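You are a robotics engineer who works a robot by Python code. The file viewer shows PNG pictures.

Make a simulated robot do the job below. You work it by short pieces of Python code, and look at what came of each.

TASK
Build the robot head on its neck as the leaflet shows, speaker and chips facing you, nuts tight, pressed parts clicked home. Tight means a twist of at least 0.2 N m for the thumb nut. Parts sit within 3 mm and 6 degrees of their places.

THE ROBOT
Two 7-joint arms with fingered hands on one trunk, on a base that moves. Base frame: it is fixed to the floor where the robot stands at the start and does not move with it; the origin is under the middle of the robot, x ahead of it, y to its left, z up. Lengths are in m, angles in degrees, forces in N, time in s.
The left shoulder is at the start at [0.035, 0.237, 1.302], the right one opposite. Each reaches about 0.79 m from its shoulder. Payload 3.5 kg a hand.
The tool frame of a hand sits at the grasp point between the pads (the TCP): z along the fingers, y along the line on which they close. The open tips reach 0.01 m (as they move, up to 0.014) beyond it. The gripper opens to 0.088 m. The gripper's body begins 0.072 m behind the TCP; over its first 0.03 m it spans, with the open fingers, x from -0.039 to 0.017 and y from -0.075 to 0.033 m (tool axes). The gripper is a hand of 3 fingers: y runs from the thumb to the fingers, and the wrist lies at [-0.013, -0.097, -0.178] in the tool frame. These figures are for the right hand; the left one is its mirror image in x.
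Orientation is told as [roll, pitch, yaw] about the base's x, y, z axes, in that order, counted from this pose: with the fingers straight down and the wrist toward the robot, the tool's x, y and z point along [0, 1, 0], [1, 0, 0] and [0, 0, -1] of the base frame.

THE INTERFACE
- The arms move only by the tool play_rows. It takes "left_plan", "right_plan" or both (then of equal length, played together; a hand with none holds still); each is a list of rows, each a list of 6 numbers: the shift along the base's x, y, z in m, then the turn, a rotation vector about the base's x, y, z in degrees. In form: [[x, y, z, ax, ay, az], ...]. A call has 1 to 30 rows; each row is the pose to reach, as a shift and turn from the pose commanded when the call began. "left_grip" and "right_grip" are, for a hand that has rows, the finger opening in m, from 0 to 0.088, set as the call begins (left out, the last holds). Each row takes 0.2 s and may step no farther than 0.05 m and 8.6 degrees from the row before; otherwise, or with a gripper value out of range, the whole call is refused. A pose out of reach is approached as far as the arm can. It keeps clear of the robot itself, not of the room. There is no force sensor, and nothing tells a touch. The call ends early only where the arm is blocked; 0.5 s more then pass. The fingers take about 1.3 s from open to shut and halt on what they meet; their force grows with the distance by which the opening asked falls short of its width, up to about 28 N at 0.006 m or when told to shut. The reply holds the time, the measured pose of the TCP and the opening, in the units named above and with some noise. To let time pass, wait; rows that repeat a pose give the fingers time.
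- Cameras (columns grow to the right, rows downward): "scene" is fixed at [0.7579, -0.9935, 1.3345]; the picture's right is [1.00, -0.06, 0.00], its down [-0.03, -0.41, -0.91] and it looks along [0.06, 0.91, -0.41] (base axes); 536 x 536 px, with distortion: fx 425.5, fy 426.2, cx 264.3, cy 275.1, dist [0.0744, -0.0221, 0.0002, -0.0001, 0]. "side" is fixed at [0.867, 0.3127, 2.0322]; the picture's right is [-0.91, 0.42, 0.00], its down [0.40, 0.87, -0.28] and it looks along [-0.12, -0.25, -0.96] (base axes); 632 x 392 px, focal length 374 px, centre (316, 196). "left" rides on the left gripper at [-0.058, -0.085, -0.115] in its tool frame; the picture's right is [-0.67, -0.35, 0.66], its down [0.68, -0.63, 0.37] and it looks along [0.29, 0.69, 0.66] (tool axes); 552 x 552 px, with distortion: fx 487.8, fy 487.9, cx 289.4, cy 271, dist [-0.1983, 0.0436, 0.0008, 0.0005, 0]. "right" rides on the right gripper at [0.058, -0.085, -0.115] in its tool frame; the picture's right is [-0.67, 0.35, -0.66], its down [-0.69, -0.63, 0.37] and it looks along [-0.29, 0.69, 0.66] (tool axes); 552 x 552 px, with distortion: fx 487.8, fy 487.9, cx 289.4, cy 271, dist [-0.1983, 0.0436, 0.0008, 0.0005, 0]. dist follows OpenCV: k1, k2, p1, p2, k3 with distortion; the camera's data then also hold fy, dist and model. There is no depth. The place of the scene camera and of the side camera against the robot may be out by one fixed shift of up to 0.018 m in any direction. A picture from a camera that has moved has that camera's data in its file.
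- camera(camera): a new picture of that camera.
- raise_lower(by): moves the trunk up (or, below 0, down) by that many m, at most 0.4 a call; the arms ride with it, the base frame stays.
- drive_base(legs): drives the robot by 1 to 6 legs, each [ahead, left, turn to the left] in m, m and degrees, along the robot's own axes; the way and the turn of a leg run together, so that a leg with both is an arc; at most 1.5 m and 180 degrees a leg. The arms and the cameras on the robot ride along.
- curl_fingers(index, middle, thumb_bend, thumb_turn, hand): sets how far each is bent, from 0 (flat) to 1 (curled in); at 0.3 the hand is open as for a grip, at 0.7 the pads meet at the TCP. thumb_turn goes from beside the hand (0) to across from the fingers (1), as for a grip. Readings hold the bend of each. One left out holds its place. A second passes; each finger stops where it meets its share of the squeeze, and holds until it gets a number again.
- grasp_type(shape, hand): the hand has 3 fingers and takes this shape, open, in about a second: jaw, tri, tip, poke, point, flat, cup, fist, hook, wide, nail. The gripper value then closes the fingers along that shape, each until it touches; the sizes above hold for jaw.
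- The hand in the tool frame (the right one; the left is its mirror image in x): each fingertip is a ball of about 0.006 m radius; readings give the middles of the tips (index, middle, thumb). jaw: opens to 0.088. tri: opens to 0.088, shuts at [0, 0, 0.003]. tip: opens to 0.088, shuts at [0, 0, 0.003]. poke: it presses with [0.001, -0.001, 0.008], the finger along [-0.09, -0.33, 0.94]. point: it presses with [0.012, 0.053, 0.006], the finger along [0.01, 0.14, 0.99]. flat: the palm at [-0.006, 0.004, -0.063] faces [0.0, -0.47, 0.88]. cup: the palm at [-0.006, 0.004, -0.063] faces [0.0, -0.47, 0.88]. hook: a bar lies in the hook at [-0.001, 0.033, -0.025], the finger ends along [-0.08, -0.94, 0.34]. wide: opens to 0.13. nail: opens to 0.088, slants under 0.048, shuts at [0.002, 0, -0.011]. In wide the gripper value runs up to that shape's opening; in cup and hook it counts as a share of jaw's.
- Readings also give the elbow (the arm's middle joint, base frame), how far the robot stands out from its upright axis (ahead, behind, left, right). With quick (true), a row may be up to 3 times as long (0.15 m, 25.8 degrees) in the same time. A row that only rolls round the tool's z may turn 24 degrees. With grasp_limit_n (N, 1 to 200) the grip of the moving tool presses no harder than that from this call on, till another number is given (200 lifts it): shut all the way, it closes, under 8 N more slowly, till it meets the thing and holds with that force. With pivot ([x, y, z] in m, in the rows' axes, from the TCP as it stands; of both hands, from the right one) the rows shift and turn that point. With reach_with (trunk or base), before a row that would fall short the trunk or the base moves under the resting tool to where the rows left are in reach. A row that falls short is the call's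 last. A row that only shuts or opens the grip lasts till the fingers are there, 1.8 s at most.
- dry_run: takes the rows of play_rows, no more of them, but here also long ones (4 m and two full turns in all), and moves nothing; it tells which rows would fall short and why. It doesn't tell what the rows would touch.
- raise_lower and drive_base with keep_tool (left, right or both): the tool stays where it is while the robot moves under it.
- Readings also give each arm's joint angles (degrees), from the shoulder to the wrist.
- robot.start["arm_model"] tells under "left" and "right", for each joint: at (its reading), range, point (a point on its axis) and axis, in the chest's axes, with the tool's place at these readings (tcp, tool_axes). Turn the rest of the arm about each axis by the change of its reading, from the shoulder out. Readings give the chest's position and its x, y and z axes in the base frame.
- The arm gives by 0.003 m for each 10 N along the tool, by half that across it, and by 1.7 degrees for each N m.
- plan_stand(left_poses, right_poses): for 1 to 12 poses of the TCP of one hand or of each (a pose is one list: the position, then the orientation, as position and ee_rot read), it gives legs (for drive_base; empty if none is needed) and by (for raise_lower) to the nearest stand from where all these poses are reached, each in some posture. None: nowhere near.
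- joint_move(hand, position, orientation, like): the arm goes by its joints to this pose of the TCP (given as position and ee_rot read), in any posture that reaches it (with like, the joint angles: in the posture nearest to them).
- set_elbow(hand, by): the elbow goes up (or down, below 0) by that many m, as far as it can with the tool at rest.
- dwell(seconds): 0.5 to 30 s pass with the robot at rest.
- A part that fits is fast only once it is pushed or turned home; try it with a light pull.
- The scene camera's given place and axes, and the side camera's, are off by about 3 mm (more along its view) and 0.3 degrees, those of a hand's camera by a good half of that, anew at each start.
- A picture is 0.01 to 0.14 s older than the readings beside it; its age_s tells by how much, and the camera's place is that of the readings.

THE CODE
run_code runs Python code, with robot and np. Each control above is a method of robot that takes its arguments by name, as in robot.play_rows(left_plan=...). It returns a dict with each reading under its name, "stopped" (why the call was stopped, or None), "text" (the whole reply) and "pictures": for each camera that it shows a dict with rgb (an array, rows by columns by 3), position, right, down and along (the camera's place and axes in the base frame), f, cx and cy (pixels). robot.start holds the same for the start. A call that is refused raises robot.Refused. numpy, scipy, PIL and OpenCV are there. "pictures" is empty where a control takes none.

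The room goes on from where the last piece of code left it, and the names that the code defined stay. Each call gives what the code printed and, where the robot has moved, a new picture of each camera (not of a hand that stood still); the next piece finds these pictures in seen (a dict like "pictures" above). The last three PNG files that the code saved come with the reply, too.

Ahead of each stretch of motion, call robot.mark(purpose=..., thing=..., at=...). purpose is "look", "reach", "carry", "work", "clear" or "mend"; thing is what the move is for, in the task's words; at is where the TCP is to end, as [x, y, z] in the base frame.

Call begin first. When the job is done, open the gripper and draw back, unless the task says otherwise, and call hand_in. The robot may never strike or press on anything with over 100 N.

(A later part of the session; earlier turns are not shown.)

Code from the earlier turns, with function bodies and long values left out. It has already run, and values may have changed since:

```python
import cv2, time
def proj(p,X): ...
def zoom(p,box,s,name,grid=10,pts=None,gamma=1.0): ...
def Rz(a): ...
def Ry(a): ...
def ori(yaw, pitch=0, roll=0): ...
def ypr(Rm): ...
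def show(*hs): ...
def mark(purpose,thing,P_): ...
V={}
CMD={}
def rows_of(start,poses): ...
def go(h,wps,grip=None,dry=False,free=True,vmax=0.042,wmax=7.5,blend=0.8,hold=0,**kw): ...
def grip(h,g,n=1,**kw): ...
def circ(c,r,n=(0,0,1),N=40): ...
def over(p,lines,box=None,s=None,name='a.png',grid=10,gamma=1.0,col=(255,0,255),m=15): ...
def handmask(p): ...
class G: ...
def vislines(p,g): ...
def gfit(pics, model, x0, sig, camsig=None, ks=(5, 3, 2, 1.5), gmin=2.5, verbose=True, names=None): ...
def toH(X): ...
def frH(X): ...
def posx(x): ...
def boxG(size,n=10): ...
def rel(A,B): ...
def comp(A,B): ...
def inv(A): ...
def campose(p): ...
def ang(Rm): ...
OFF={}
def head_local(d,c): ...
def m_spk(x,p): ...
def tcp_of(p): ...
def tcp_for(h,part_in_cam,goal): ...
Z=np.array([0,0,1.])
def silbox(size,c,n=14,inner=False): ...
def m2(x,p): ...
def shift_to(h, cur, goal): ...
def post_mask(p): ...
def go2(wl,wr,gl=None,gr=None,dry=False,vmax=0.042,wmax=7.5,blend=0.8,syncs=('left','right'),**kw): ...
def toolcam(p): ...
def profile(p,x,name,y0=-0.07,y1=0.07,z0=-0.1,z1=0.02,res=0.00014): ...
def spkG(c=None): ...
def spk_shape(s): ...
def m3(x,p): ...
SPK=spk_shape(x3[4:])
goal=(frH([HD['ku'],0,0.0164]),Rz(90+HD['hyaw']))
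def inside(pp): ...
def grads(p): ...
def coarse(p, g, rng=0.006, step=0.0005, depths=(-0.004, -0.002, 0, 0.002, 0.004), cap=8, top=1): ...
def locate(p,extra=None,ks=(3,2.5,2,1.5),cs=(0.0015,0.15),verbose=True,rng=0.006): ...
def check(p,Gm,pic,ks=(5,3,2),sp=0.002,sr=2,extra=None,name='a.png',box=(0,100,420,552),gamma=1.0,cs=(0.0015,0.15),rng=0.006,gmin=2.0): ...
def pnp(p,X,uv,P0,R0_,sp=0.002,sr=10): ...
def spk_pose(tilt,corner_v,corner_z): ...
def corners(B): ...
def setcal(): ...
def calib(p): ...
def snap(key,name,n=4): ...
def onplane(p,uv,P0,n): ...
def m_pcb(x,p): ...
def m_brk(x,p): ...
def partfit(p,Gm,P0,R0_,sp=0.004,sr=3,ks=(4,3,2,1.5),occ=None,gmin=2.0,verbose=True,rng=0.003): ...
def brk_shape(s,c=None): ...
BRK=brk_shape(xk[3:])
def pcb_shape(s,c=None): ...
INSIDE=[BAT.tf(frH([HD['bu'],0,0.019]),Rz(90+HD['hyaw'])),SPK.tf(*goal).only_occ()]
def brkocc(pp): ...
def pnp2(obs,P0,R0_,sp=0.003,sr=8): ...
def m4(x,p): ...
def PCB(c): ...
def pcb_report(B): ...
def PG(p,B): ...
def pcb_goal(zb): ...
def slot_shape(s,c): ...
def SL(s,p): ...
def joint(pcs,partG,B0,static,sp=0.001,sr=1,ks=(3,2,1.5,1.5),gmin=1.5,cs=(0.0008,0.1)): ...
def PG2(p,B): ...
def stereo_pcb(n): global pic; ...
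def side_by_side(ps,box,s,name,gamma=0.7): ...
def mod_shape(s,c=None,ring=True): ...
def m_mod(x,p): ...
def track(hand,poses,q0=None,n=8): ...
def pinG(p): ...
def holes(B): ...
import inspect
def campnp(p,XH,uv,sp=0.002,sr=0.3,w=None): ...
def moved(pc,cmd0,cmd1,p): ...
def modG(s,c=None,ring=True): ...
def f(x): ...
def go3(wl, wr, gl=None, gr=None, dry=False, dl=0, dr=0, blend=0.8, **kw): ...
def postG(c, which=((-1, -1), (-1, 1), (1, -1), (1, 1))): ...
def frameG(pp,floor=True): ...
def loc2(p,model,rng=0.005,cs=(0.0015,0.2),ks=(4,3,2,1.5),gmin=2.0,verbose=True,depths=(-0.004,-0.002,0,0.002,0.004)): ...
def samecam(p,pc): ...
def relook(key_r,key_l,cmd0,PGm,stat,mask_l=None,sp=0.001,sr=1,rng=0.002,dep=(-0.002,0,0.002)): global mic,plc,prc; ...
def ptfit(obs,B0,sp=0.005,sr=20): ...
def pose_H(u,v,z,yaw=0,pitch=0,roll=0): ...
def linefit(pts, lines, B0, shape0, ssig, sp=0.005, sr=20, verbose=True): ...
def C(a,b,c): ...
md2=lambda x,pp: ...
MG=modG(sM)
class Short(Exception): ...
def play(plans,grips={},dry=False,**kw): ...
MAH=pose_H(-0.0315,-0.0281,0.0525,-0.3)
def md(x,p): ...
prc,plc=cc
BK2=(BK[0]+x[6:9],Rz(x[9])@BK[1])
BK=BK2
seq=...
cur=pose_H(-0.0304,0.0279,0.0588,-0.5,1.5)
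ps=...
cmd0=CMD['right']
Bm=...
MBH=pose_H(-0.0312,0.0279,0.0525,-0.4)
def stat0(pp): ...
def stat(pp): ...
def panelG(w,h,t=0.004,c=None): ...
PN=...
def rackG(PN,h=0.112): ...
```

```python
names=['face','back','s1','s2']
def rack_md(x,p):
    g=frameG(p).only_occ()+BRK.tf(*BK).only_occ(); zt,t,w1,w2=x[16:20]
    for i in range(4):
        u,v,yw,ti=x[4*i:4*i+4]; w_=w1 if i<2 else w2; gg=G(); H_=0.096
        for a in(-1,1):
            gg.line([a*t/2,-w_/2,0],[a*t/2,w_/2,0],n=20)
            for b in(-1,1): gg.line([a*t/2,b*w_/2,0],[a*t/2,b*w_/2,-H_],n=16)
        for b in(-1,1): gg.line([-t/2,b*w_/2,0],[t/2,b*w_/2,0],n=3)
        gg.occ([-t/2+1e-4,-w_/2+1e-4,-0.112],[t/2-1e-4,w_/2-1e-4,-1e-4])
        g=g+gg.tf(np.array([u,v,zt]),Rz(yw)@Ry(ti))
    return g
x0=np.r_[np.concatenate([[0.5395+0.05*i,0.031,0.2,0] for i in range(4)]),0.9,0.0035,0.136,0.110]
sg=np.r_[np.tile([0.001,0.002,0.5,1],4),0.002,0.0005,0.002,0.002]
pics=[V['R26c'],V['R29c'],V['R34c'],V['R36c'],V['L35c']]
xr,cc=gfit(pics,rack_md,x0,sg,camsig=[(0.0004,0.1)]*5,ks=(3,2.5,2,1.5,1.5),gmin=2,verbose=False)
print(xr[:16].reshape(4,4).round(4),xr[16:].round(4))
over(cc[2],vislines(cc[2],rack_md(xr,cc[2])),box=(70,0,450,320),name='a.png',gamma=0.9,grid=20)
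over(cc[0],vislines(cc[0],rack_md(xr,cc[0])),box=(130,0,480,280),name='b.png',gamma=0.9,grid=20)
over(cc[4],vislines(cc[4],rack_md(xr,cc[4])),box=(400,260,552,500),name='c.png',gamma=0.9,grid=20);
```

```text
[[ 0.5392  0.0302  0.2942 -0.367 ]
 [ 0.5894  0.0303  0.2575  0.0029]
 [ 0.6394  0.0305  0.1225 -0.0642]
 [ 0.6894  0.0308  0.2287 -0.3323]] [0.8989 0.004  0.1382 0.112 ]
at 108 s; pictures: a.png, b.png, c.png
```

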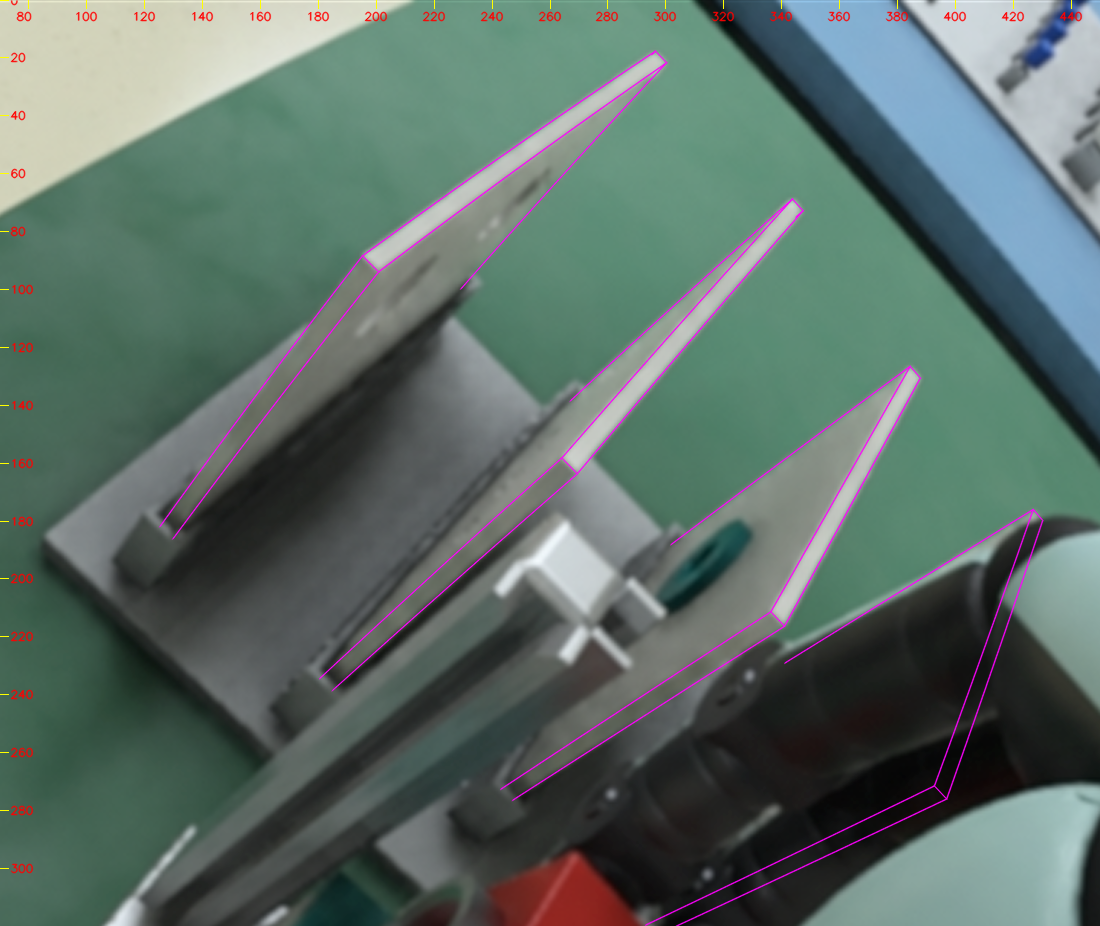

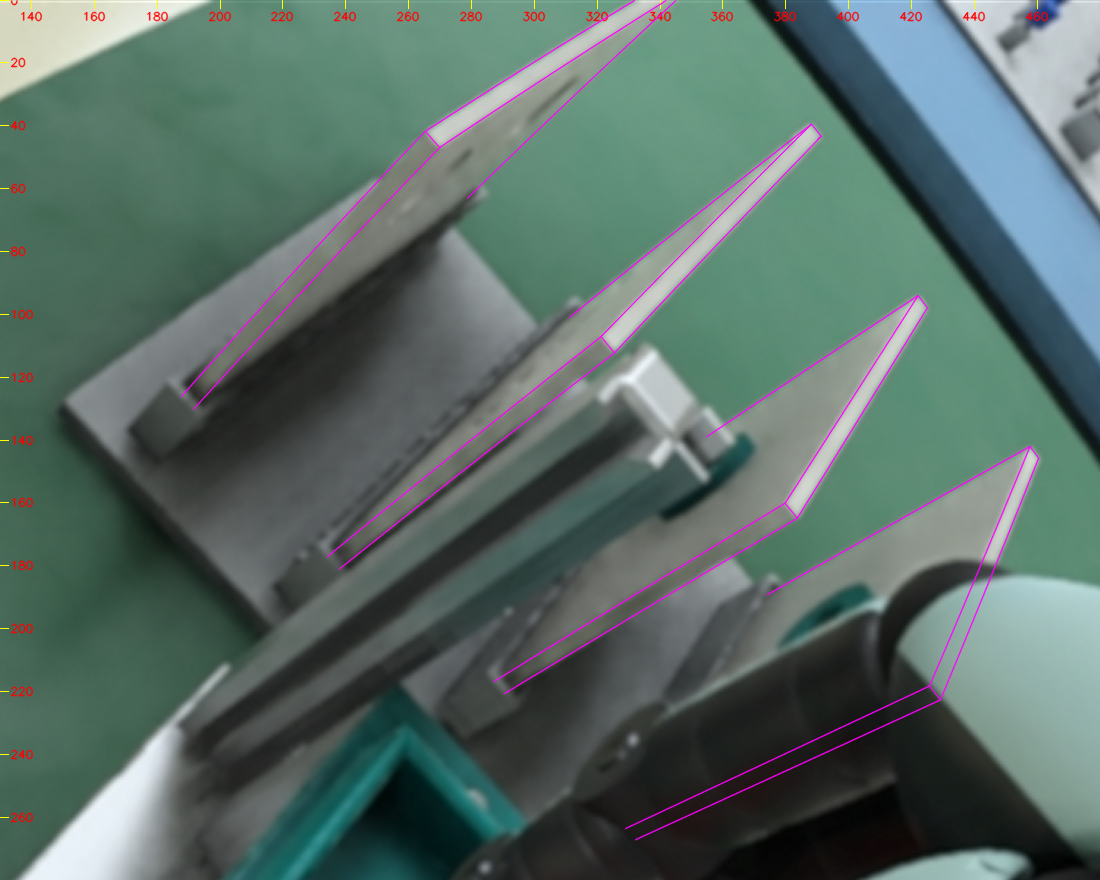

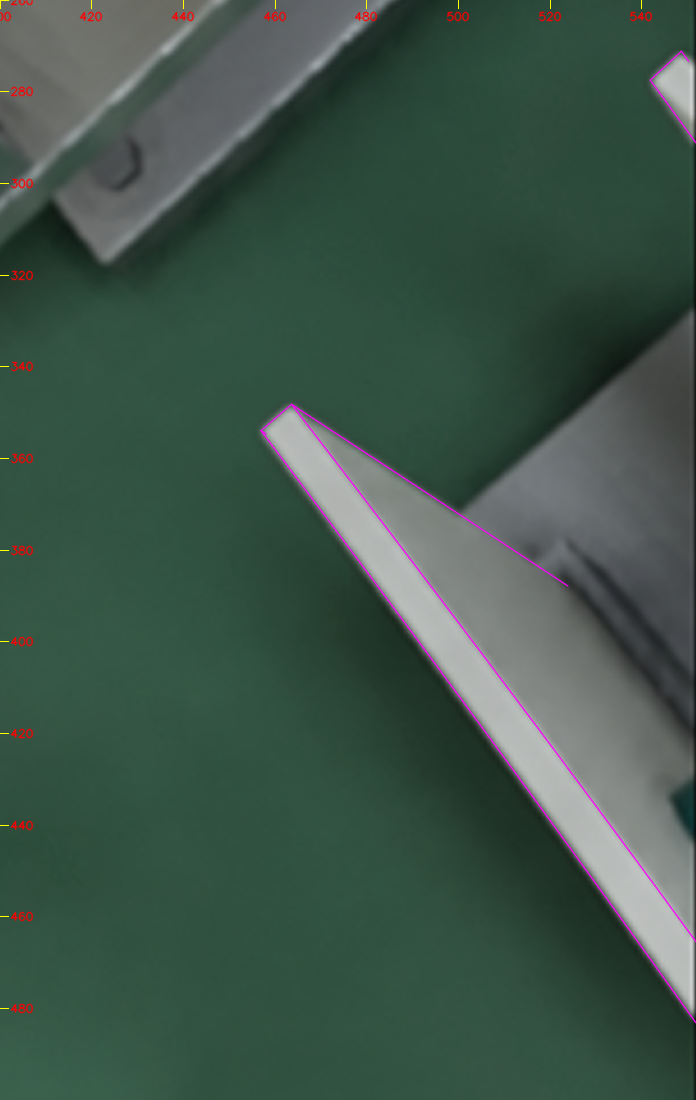

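```python
RK={n:(np.array([xr[4*i],xr[4*i+1],0.8989-0.114]),Rz(0.25)) for i,n in enumerate(names)}
PW={'face':0.138,'back':0.138,'s1':0.112,'s2':0.112}
GU,GV=0.0623,0.0752
def drytxt(h,poses):
    r=robot.dry_run(**{h+'_plan':rows_of(CMD[h],poses)}); return ' | '.join(l for l in r['text'].split('\n') if 'fingertips' not in l)
pi=-5
for n,(hu,hv,yw) in(('back',(GU,0,0)),('face',(-GU,0,0)),('s2',(0,GV,-90))):
    P=RK[n][0]+0.101*Z; Q=frH([hu,hv,0.101])
    poses=[(P+0.06*Z,ori(0,pi)),(P,ori(0,pi)),(P+0.13*Z,ori(0,pi)),(Q+0.14*Z,ori(yw,pi)),(Q,ori(yw,pi))]
    print(n,'LEFT',drytxt('left',poses)); track('left',poses)
for n,(hu,hv,yw) in(('face',(-GU,0,0)),('s1',(0,-GV,90))):
    P=RK[n][0]+0.101*Z; Q=frH([hu,hv,0.101])
    poses=[(CMD['right'][0]+0.09*Z,ori(60)),(P+0.1*Z,ori(0,pi)),(P,ori(0,pi)),(P+0.13*Z,ori(0,pi)),(Q+0.14*Z,ori(yw,pi)),(Q,ori(yw,pi))]
    print(n,'RIGHT',drytxt('right',poses)); track('right',poses)
```

```text
back LEFT left hand would fall short: row 3, 5 (row 3: joint 4 at its end (1 is at the shoulder); short by 0.061 m and 0.0 degrees; the last pose is in reach with the trunk moved by -0.1 m; with reach_with the robot looks for a place from which the rows are in reach)
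   [0.589 0.03  0.946] [ 0. -5.  0.] [ 138.   55. -144.  141.   34.  -53.  156.] err 0.0204 worst 0.0204 elb [0.46 0.16 1.39]
   [0.589 0.03  0.886] [ 0. -5.  0.] [ 114.   58. -143.  140.   32.  -72.  158.] err 0.0002 worst 0.0178 elb [0.5  0.2  1.29]
   [0.589 0.03  1.016] [ 0. -5.  0.] [ 145.   71. -144.  141.   72.  -53.  115.] err 0.1068 worst 0.1074 elb [0.4  0.23 1.39]
   [ 0.718 -0.189  1.079] [ 0. -5.  0.] [ 144.   29. -127.  101.  100.  -49.  114.] err 0.0 worst 0.0516 elb [0.47 0.02 1.41]
   [ 0.718 -0.189  0.939] [ 0. -5.  0.] [ 130.   18. -132.  100.   75.  -48.  139.] err 0.0 worst 0.0 elb [ 0.52 -0.02  1.33]
face LEFT left hand would fall short: row 1, 2, 3, 4, 5 (row 1: joint 4 at its end (1 is at the shoulder); short by 0.041 m and 19.0 degrees; another posture of the arm reaches the last pose; with reach_with the robot looks for a place from which the rows are in reach)
   [0.539 0.03  0.946] [ 0. -5.  0.] [ 135.   56. -144.  141.   59.  -49.  132.] err 0.1266 worst 0.1266 elb [0.47 0.17 1.38]
   [0.539 0.03  0.886] [ 0. -5.  0.] [ 112.   50. -144.  141.   36.  -80.  169.] err 0.036 worst 0.1132 elb [0.52 0.17 1.28]
   [0.539 0.03  1.016] [ 0. -5.  0.] [ 147.   73. -144.  141.   79.  -52.  110.] err 0.0574 worst 0.1215 elb [0.39 0.24 1.39]
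   [ 0.593 -0.19   1.079] [ 0. -5.  0.] [ 167.   22. -132.  124.   97.  -38.  135.] err 0.0 worst 0.1186 elb [ 0.37 -0.04  1.47]
   [ 0.593 -0.19   0.939] [ 0. -5.  0.] [ 142.   12. -129.  123.   72.  -57.  169.] err 0.0001 worst 0.0001 elb [ 0.48 -0.06  1.37]
s2 LEFT every row is in reach
   [0.689 0.031 0.946] [ 0. -5.  0.] [ 90.  74. -95. 125.  60. -70. 110.] err 0.0001 worst 0.0001 elb [0.45 0.28 1.23]
   [0.689 0.031 0.886] [ 0. -5.  0.] [ 82.  69. -97. 121.  49. -68. 114.] err 0.0001 worst 0.0001 elb [0.47 0.27 1.19]
   [0.689 0.031 1.016] [ 0. -5.  0.] [ 99.  78. -93. 126.  74. -72. 103.] err 0.0 worst 0.0 elb [0.44 0.28 1.26]
   [ 0.655 -0.114  1.079] [-90.  -5.   0.] [ 96.  63. -76. 102. 144. -63. -22.] err 0.0001 worst 0.0002 elb [0.5  0.23 1.25]
   [ 0.655 -0.114  0.939] [-90.  -5.   0.] [ 82.  57. -80. 101. 129. -50. -32.] err 0.0 worst 0.0 elb [0.51 0.23 1.17]
face RIGHT every row is in reach
   [ 0.625 -0.162  1.009] [60.  0.  0.] [ 74.  40. -54. 115.  91. -86.  51.] err 0.0 worst 0.0 elb [ 0.54 -0.53  1.11]
   [0.539 0.03  0.986] [ 0. -5.  0.] [ 104.   -7.  -77.   87.   97. -128.  158.] err 0.0 worst 0.0001 elb [ 0.52 -0.25  1.18]
   [0.539 0.03  0.886] [ 0. -5.  0.] [  93.  -11.  -87.   81.   81. -118.  155.] err 0.0 worst 0.0 elb [ 0.51 -0.25  1.12]
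   [0.539 0.03  1.016] [ 0. -5.  0.] [ 107.   -5.  -74.   87.  101. -130.  158.] err 0.0 worst 0.0 elb [ 0.52 -0.25  1.2 ]
   [ 0.593 -0.19   1.079] [ 0. -5.  0.] [ 100.   39.  -67.  128.  110. -133.  154.] err 0.0 worst 0.0 elb [ 0.56 -0.48  1.23]
   [ 0.593 -0.19   0.939] [ 0. -5.  0.] [  79.   32.  -77.  127.   82. -130.  152.] err 0.0 worst 0.0 elb [ 0.55 -0.48  1.11]
s1 RIGHT every row is in reach
   [ 0.625 -0.162  1.009] [60.  0.  0.] [ 74.  40. -54. 115.  91. -86.  51.] err 0.0 worst 0.0 elb [ 0.54 -0.53  1.11]
   [0.639 0.03  0.986] [ 0. -5.  0.] [  97.   -5.  -70.   72.   79. -117.  132.] err 0.0001 worst 0.0001 elb [ 0.53 -0.27  1.15]
   [0.639 0.03  0.886] [ 0. -5.  0.] [  88.   -9.  -80.   65.   67. -104.  130.] err 0.0 worst 0.0 elb [ 0.51 -0.27  1.1 ]
   [0.639 0.03  1.016] [ 0. -5.  0.] [  99.   -5.  -67.   72.   83. -120.  132.] err 0.0 worst 0.0 elb [ 0.53 -0.27  1.17]
   [ 0.656 -0.265  1.079] [90. -5.  0.] [ 69.  51. -36. 102. 131. -94.   0.] err 0.0002 worst 0.0002 elb [ 0.51 -0.59  1.13]
   [ 0.656 -0.265  0.939] [90. -5.  0.] [ 52.  45. -37. 102. 115. -86. -12.] err 0.0 worst 0.0 elb [ 0.48 -0.58  1.04]
at 108 s; pictures: scene, side
```

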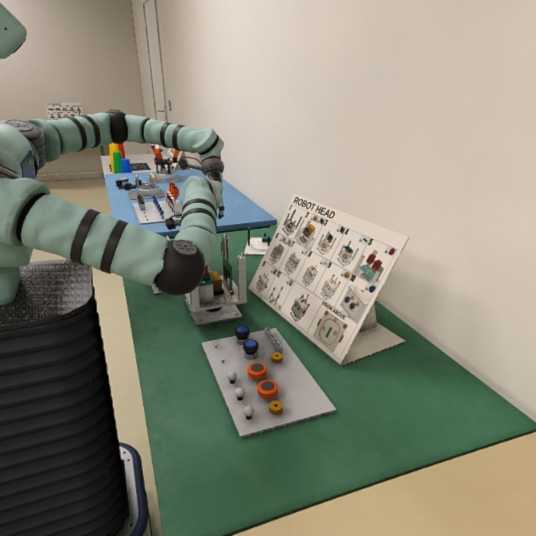

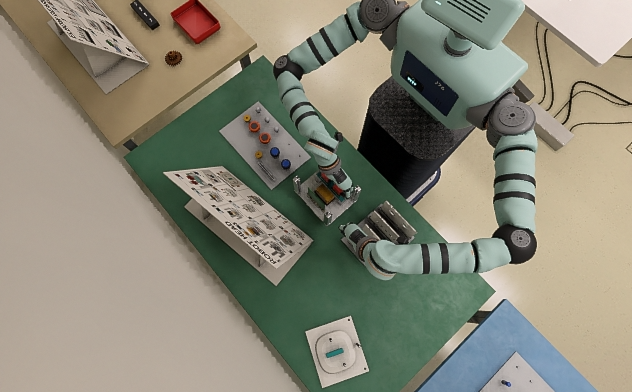

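```python
def virt(h,P,R_,like):
    Cc=comp((P,R_),OFF[h]); q=dict(like); q['position']=Cc[0]; q['right'],q['down'],q['along']=Cc[1].T; return q
hm=cv2.dilate(handmask(V['L35']).astype(np.uint8),np.ones((15,15),np.uint8))>0
X=np.array([frH([a*0.0623,b*0.075,z]) for a in(-1,1) for b in(-1,1) for z in(0.10,0.135)])
best=[]
for u in np.arange(0.74,0.81,0.01):
  for v in np.arange(-0.02,0.08,0.01):
    for z in np.arange(0.94,1.02,0.01):
      for yw in(-90,-95,-100,-105,-110):
        for pi_ in(0,-5,-10,-15):
            q=virt('left',np.array([u,v,z]),ori(yw,pi_),V['L35'])
            if q['position'][0]<0.70: continue
            uv=proj(q,X)
            if (uv<15).any() or (uv>537).any() or hm[uv[:,1].astype(int),uv[:,0].astype(int)].any(): continue
            mv=np.linalg.norm(np.array([u,v,z])-CMD['left'][0])+0.002*(abs(yw+90)+abs(pi_))
            best.append((np.linalg.norm(q['position']-frH([0,0,0.114]))+0.3*mv,u,v,z,yw,pi_,q['position'].round(3)))
best.sort(key=lambda a:a[0])
for b in best[:10]: print(np.round(b[:6],3),b[6])
# what the right camera sees of a held panel
q=virt('right',frH([GU,0,0.114+0.106]),ori(0,-5),V['R36'])
print(proj(q,np.array([frH([GU,b*0.069,z]) for b in(1,-1) for z in(0.12,0.23)])).round(0))
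q=virt('right',frH([0,-GV,0.114+0.106]),ori(90,-5),V['R36'])
print(proj(q,np.array([frH([b*0.056,-GV,z]) for b in(-1,1) for z in(0.12,0.23)])).round(0))
```

```text
[   0.337    0.74    -0.02     1.    -105.       0.   ] [0.706 0.081 1.114]
[   0.339    0.74    -0.02     0.99  -100.     -10.   ] [0.7   0.096 1.087]
[   0.339    0.74    -0.02     0.99  -105.      -5.   ] [0.708 0.09  1.096]
[  0.342   0.75   -0.02    0.99  -95.    -15.   ] [0.701 0.1   1.077]
[   0.342    0.74    -0.02     0.98  -100.     -15.   ] [0.701 0.104 1.067]
[   0.342    0.74    -0.02     0.98  -105.     -10.   ] [0.71  0.099 1.077]
[   0.344    0.74    -0.02     1.    -100.     -10.   ] [0.7   0.096 1.097]
[   0.344    0.74    -0.02     1.01  -105.       0.   ] [0.706 0.081 1.124]
[   0.345    0.74    -0.02     1.    -105.      -5.   ] [0.708 0.09  1.106]
[   0.345    0.74    -0.02     0.99  -100.     -15.   ] [0.701 0.104 1.077]
[[ -1. 330.]
 [109. 189.]
 [229. 511.]
 [418. 477.]]
[[ 22. 350.]
 [145. 224.]
 [210. 497.]
 [397. 458.]]
at 108 s; pictures: none, as the robot has not moved
```

```python
PARKL2=(np.array([0.755,0.0,0.995]),ori(-103,-6))
Pr,Rr=CMD['right']
Pg=RK['back'][0]+np.array([0,0.003,0.101]); Rg=ori(0.25,-5)
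wr=[(Pr+0.025*Z,Rr,0.02),(Pr+np.array([0.003,0.003,0.075]),ori(82)),(np.array([0.60,-0.04,0.99]),ori(25,-3)),(Pg+0.065*Z,Rg),(Pg+0.032*Z,Rg,0.025)]
r=go3([PARKL2],wr,dry=True); assert 'every row' in r['text']
mark('clear','second red module',Pr+0.07*Z)
grip('right',0.040,1)
mark('reach','back panel',Pg)
play({'right':[(Pr+0.008*Z,Rr),(Pr+0.025*Z,Rr)]})
go3([PARKL2],wr[1:],gr=0.028)
pr=snap('R37','right'); pl=snap('L36','left')
over(pr,vislines(pr,rack_md(xr,pr)),box=(0,0,552,552),name='a.png',gamma=0.9,grid=20)
plc=loc2(pl,stat)
over(plc,vislines(plc,stat(plc)),name='b.png',gamma=0.8,grid=20);
```

```text
every row is in reach
left fingertips at the last pose, as now bent (base frame): [[0.72, 0.195, 0.994], [0.735, 0.196, 0.994], [0.723, 0.233, 0.991]]
right fingertips at the last pose, as now bent (base frame): [[0.569, 0.212, 0.917], [0.574, 0.196, 0.917], [0.535, 0.196, 0.914]]
right open 0.0396 at [ 0.6257 -0.1598  0.9181] ypr [90.9  2.8 -2.7] tips [[0.0051, 0.0265, 0.0029], [-0.0101, 0.0261, 0.0036], [0.0002, -0.0277, 0.0023]] t 109.1
16 rows
left [0.7567 0.0006 0.9948] ypr [-102.9   -6.1    0. ] open 0.0266 q [81.9, 52.0, -66.6, 61.8, 159.6, -97.3, -51.4] elb [0.517 0.207 1.17 ]
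right [0.5884 0.037  0.9185] ypr [ 0.3 -5.2  0. ] open 0.0294 q [98.7, -7.7, -84.5, 77.5, 82.2, -111.1, 145.1] elb [ 0.52  -0.256  1.15 ]
t 113.6 base [ 0.1955 -0.1847] 0.6 chest [ 0.2056 -0.1839  1.1676]
left cam shift [ 0.9  1.6 -3. ] in tool [ 0.5 -2.1  2.8] rot [ 0.04 -0.05 -0.07] score 0.88
at 114 s; pictures: scene, right, left, side, a.png, b.png
```

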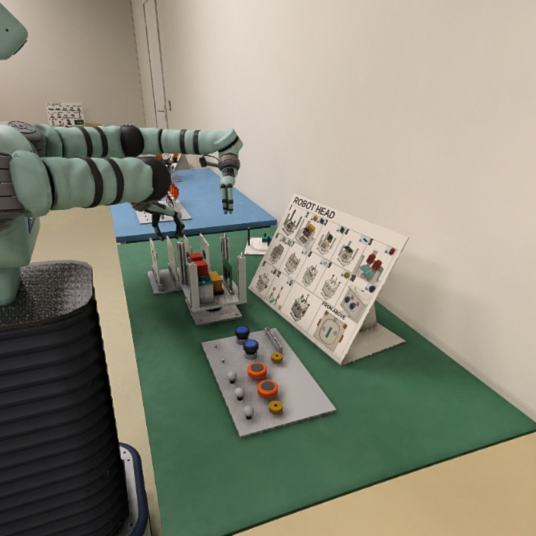

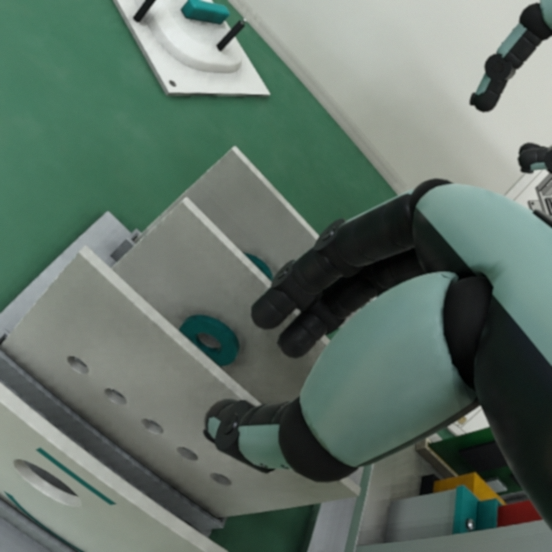

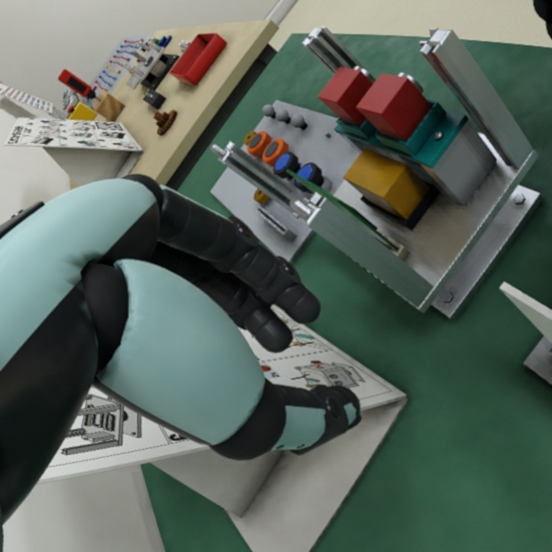

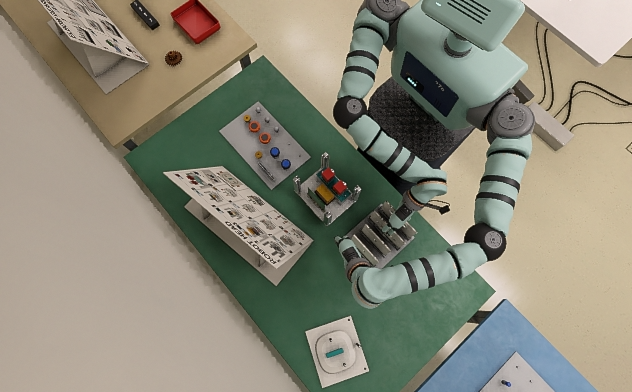

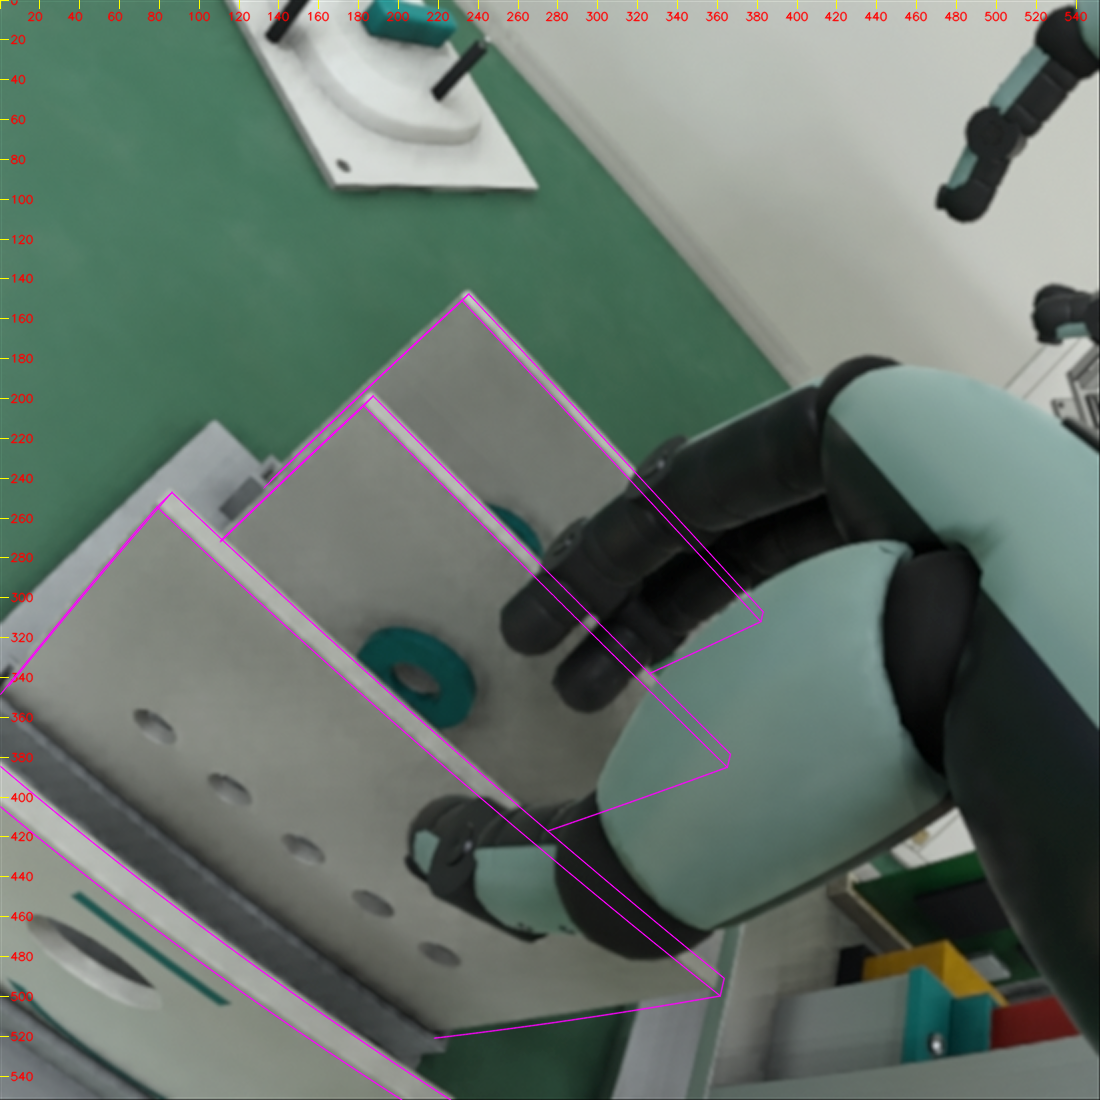

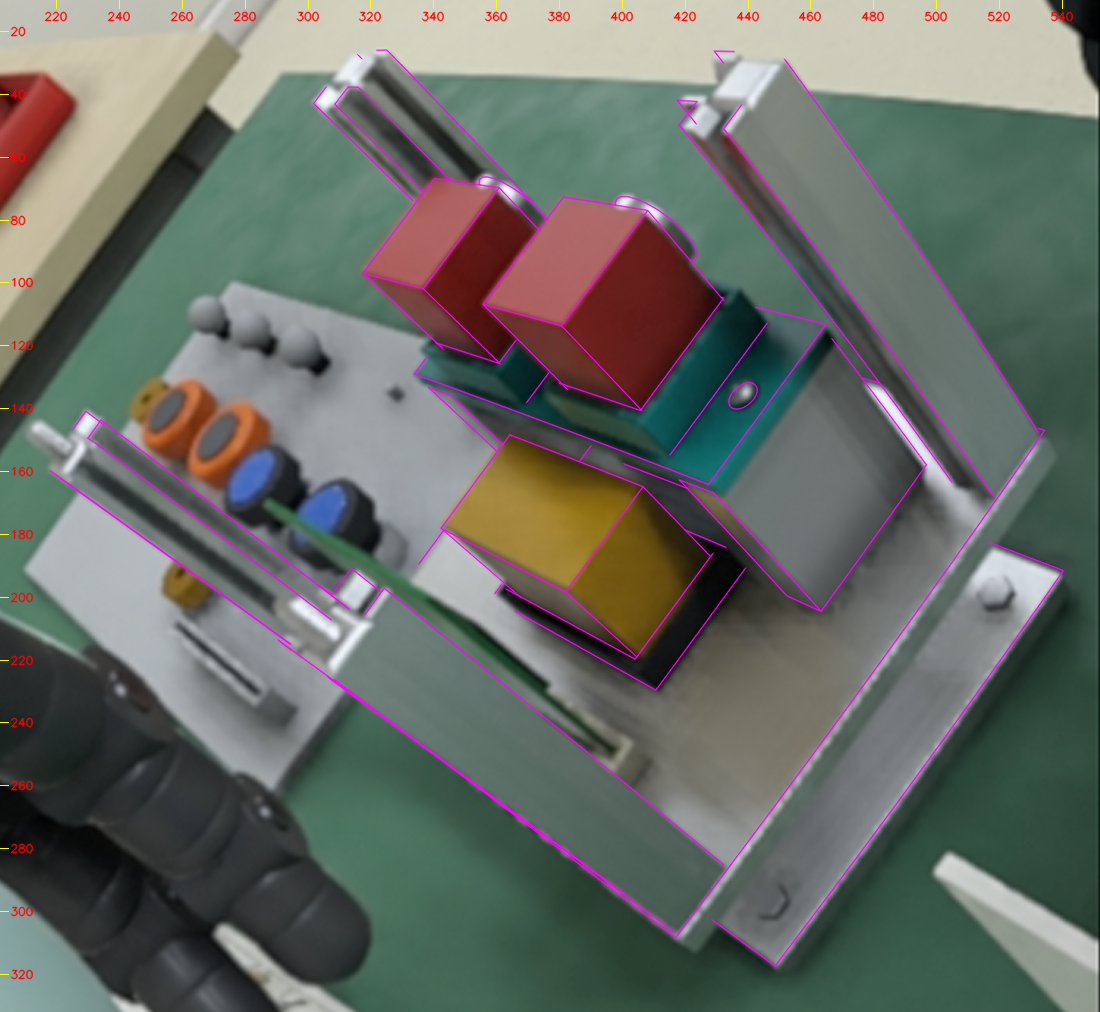

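```python
prc=loc2(V['R37'],lambda pp:rack_md(xr,pp),rng=0.003)
print('tcp by the camera',tcp_of(prc)[0],ypr(tcp_of(prc)[1]),'cmd',CMD['right'][0])
tg=shift_to('right',tcp_of(prc),(Pg+np.array([0.0005,0,0]),Rg)); print(tg[0],ypr(tg[1]))
cmd0=CMD['right']
go('right',[(tg[0],tg[1],0.018)],free=False,grip=0.022)
grip('right',0.0,2,grasp_limit_n=200)
pr=snap('R38','right'); prm=moved(prc,cmd0,CMD['right'],pr)
prc=loc2(prm,lambda pp:rack_md(xr,pp),rng=0.002)
def panel_shape(w,c=None,holes=(),t=0.004,h=0.114):
    g=G().box([-t/2,-w/2,0],[t/2,w/2,h],n=(3,24,20))
    for (y,z,r) in holes: g.poly(circ([-t/2,y,z],r,(1,0,0),16))
    return g
over(prc,vislines(prc,rack_md(xr,prc)),box=(0,150,450,552),name='a.png',gamma=0.9,grid=20)
```

```text
right cam shift [-0.1  0.1  0.3] in tool [ 0.1 -0.  -0.3] rot [-0.37  0.1  -0.11] score 0.82
tcp by the camera [0.5872 0.0349 0.9193] [ 0.1206 -4.8991 -0.2192] cmd [0.5894 0.0333 0.9179]
[0.5921 0.0316 0.8845] [ 0.379  -5.1014  0.219 ]
right 4 rows; at [0.591  0.0339 0.8837] ypr [ 0.6 -5.1 -0. ] err mm [-1.1  2.2 -0.8] open 0.0205 t 114.7
right open 0.0002 at [0.591  0.0338 0.8835] ypr [ 0.4 -5.1  0. ] tips [[0.005, 0.0034, 0.0044], [-0.0085, 0.004, 0.0026], [0.0001, -0.0073, 0.002]] t 116.2
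right cam shift [ 0.2  0.  -0.3] in tool [0.  0.2 0.4] rot [-0.35 -0.13 -0.03] score 0.81
at 116 s; pictures: scene, right, side, a.png
```

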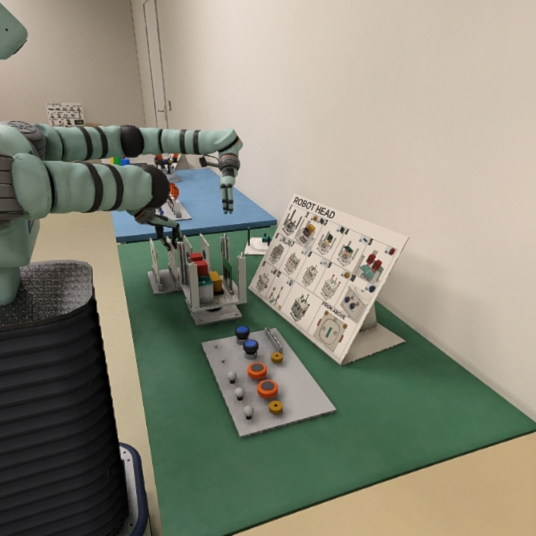

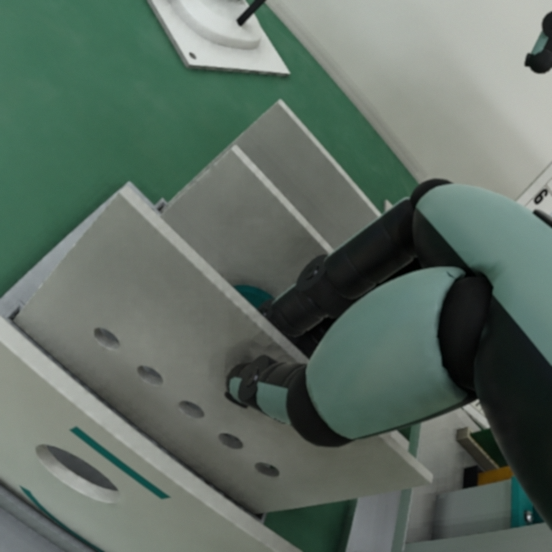

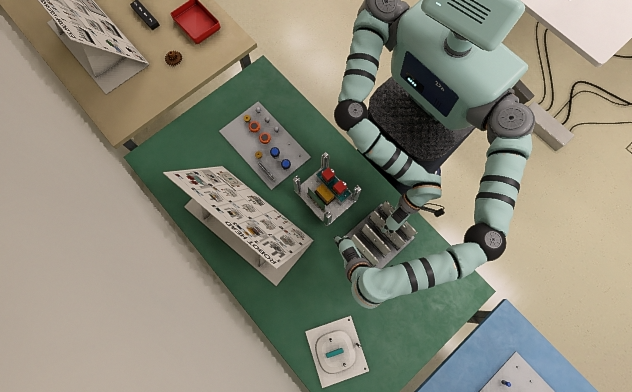

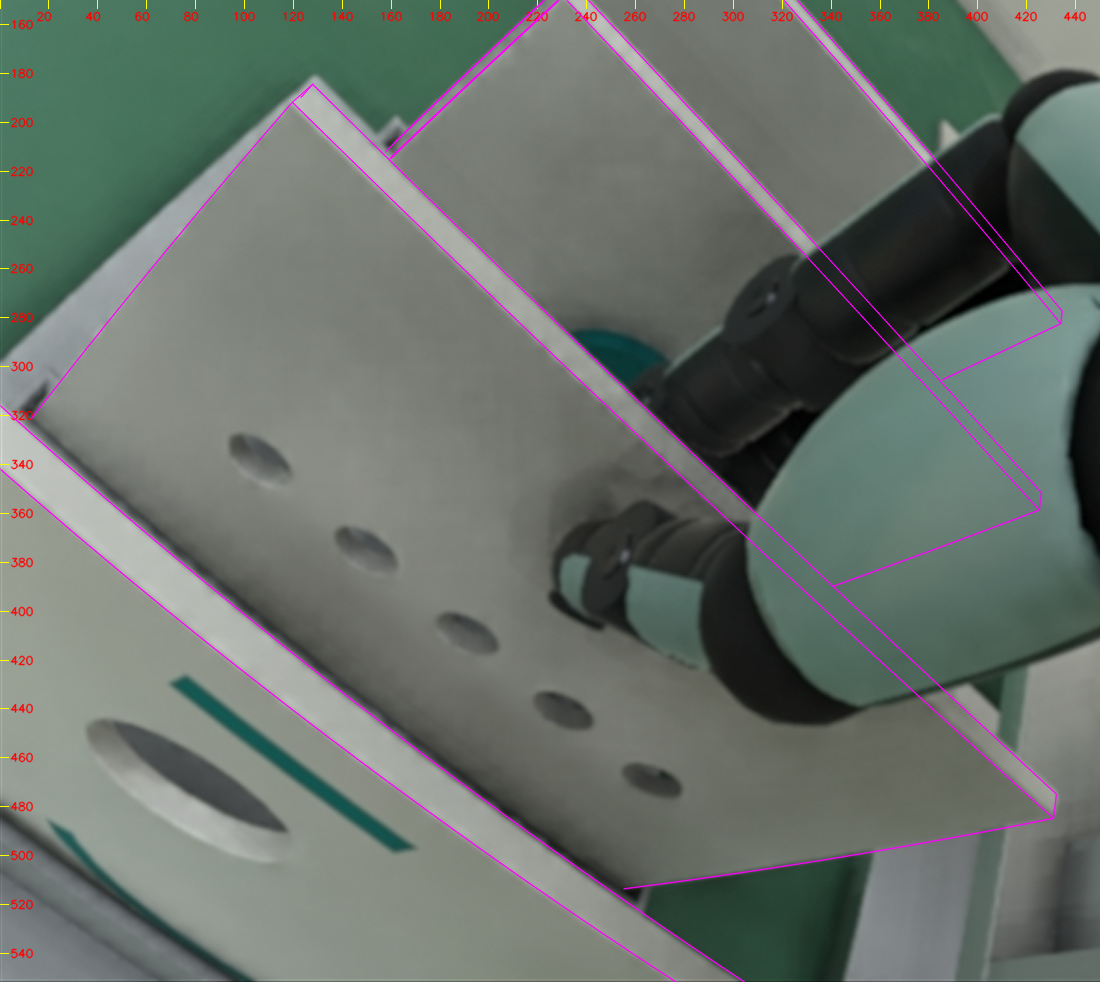

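```python
PGb=panel_shape(0.138)
pic=rel(campose(prc),RK['back']); print('in tool',comp(OFF['right'],pic)[0])
tP=tcp_for('right',pic,pose_H(GU,0,0.137)); print(tP[0],ypr(tP[1]))
Pr,Rr=CMD['right']
wr=[(Pr+0.025*Z,Rr,0.015),(Pr+0.13*Z,Rr),(np.array([0.602,-0.015,1.085]),tP[1]),(np.array([0.675,-0.15,1.092]),tP[1]),(tP[0]+0.008*Z,tP[1]),(tP[0],tP[1],0.015)]
r=go('right',wr,dry=True,free=False); assert 'every row' in r['text']
mark('carry','back panel',tP[0]-0.137*Z)
go('right',wr,free=False,blend=0.6)
pr=snap('R39','right'); pl=snap('L37','left'); plc=samecam(pl,plc)
Bp=comp(campose(pr),pic)
over(pr,vislines(pr,stat(pr)+PGb.tf(*Bp)),box=(0,130,460,552),name='a.png',gamma=0.9,grid=20)
over(plc,vislines(plc,stat(plc)+PGb.tf(*Bp)),box=(100,0,460,330),name='b.png',gamma=0.9,grid=20);
```

```text
in tool [-0.0026 -0.0081  0.0998]
[ 0.7179 -0.1866  1.0747] [ 0.127  -4.6653 -0.048 ]
every row is in reach
right fingertips at the last pose, as now bent (base frame): [[0.742, 0.032, 1.071], [0.747, 0.019, 1.072], [0.733, 0.025, 1.072]]
right 14 rows; at [ 0.7175 -0.1862  1.0751] ypr [ 0.6 -4.6 -0. ] err mm [-0.5  0.3  0.4] open 0.0002 t 119.5
at 119 s; pictures: scene, right, side, a.png, b.png
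```

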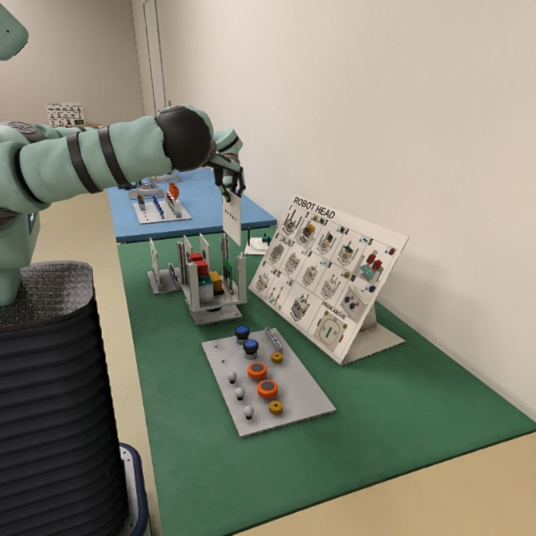

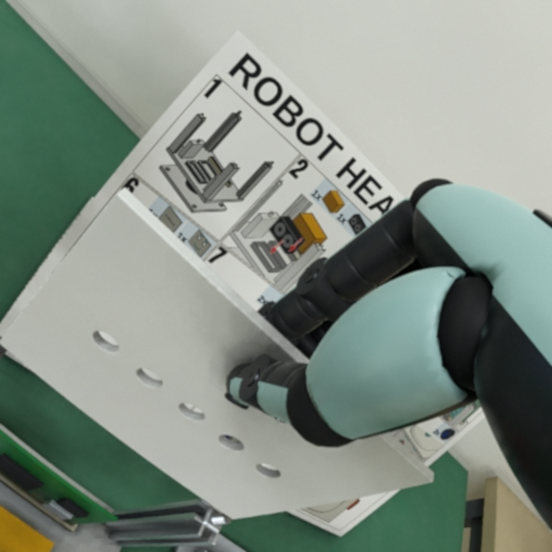

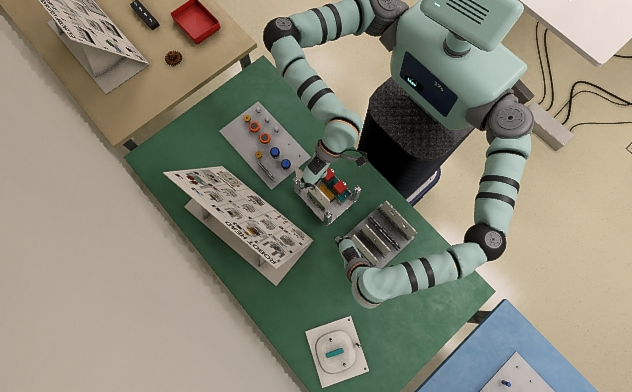

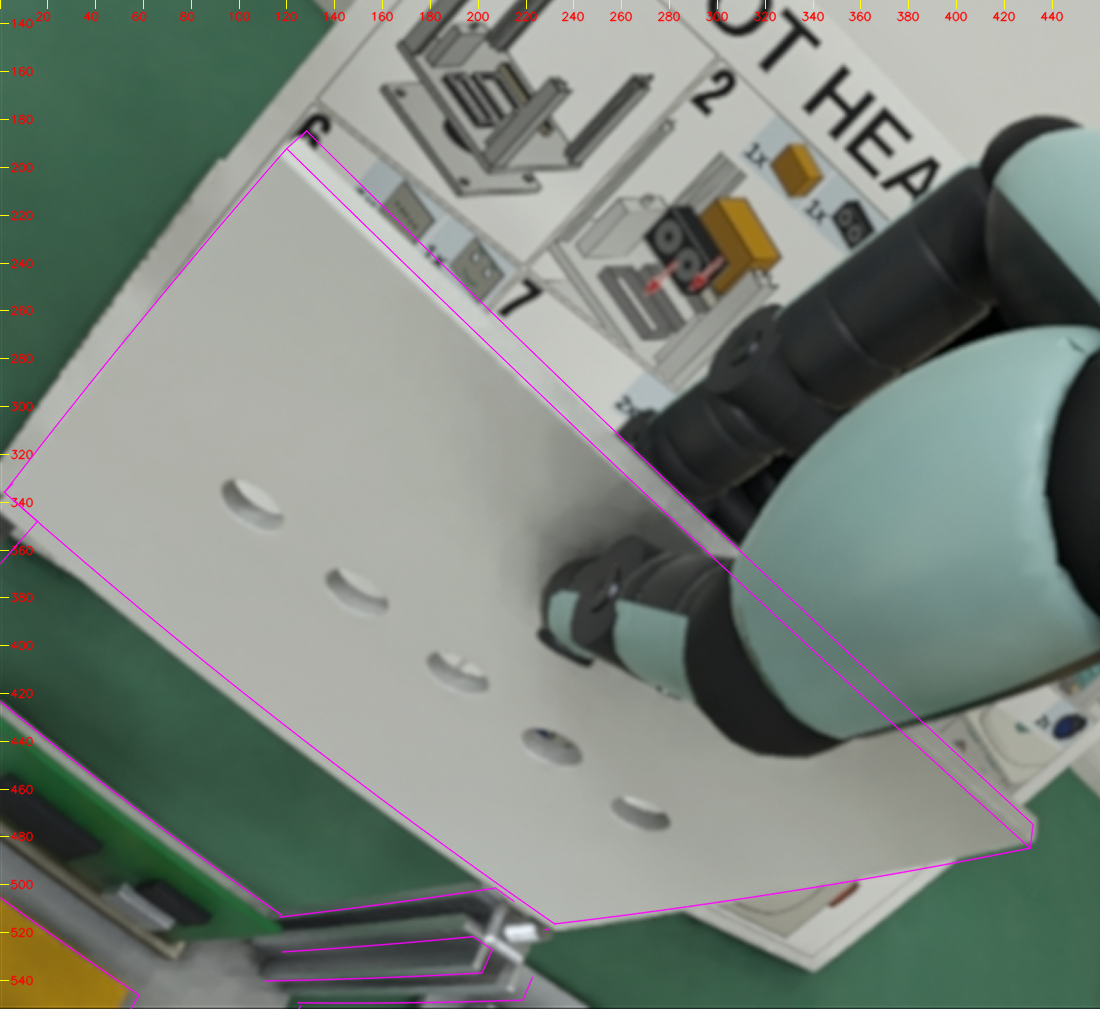

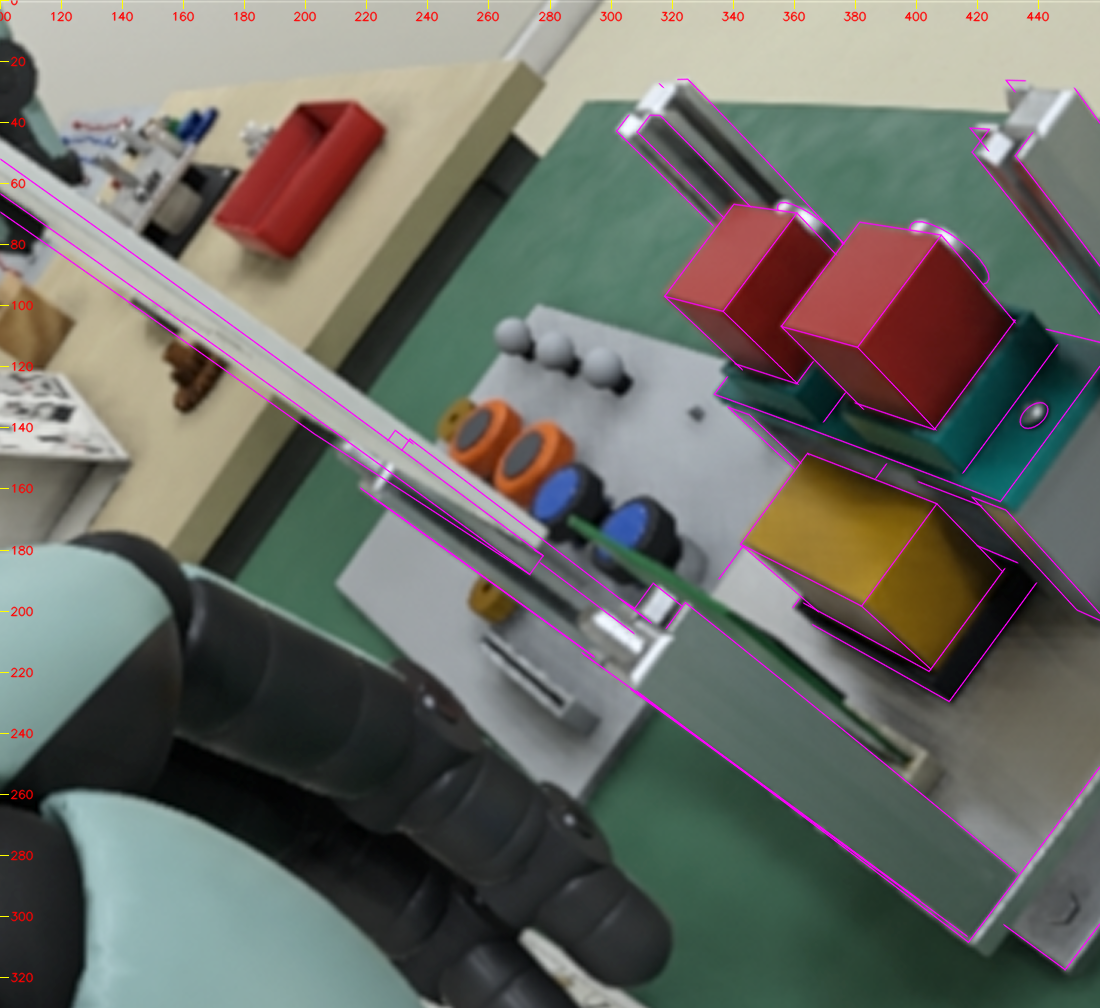

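```python
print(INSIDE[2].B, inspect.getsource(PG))
zoom(pr,(170,470,270,552),11,'a.png',gamma=0.9)
zoom(pr,(0,300,80,450),7,'b.png',gamma=0.9)
zoom(plc,(195,120,335,235),8,'c.png',gamma=1.2);
```

```text
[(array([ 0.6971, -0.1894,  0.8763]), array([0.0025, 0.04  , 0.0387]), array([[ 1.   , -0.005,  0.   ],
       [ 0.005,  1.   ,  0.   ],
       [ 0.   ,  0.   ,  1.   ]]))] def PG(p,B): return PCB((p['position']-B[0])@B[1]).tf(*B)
at 119 s; pictures: a.png, b.png, c.png
```

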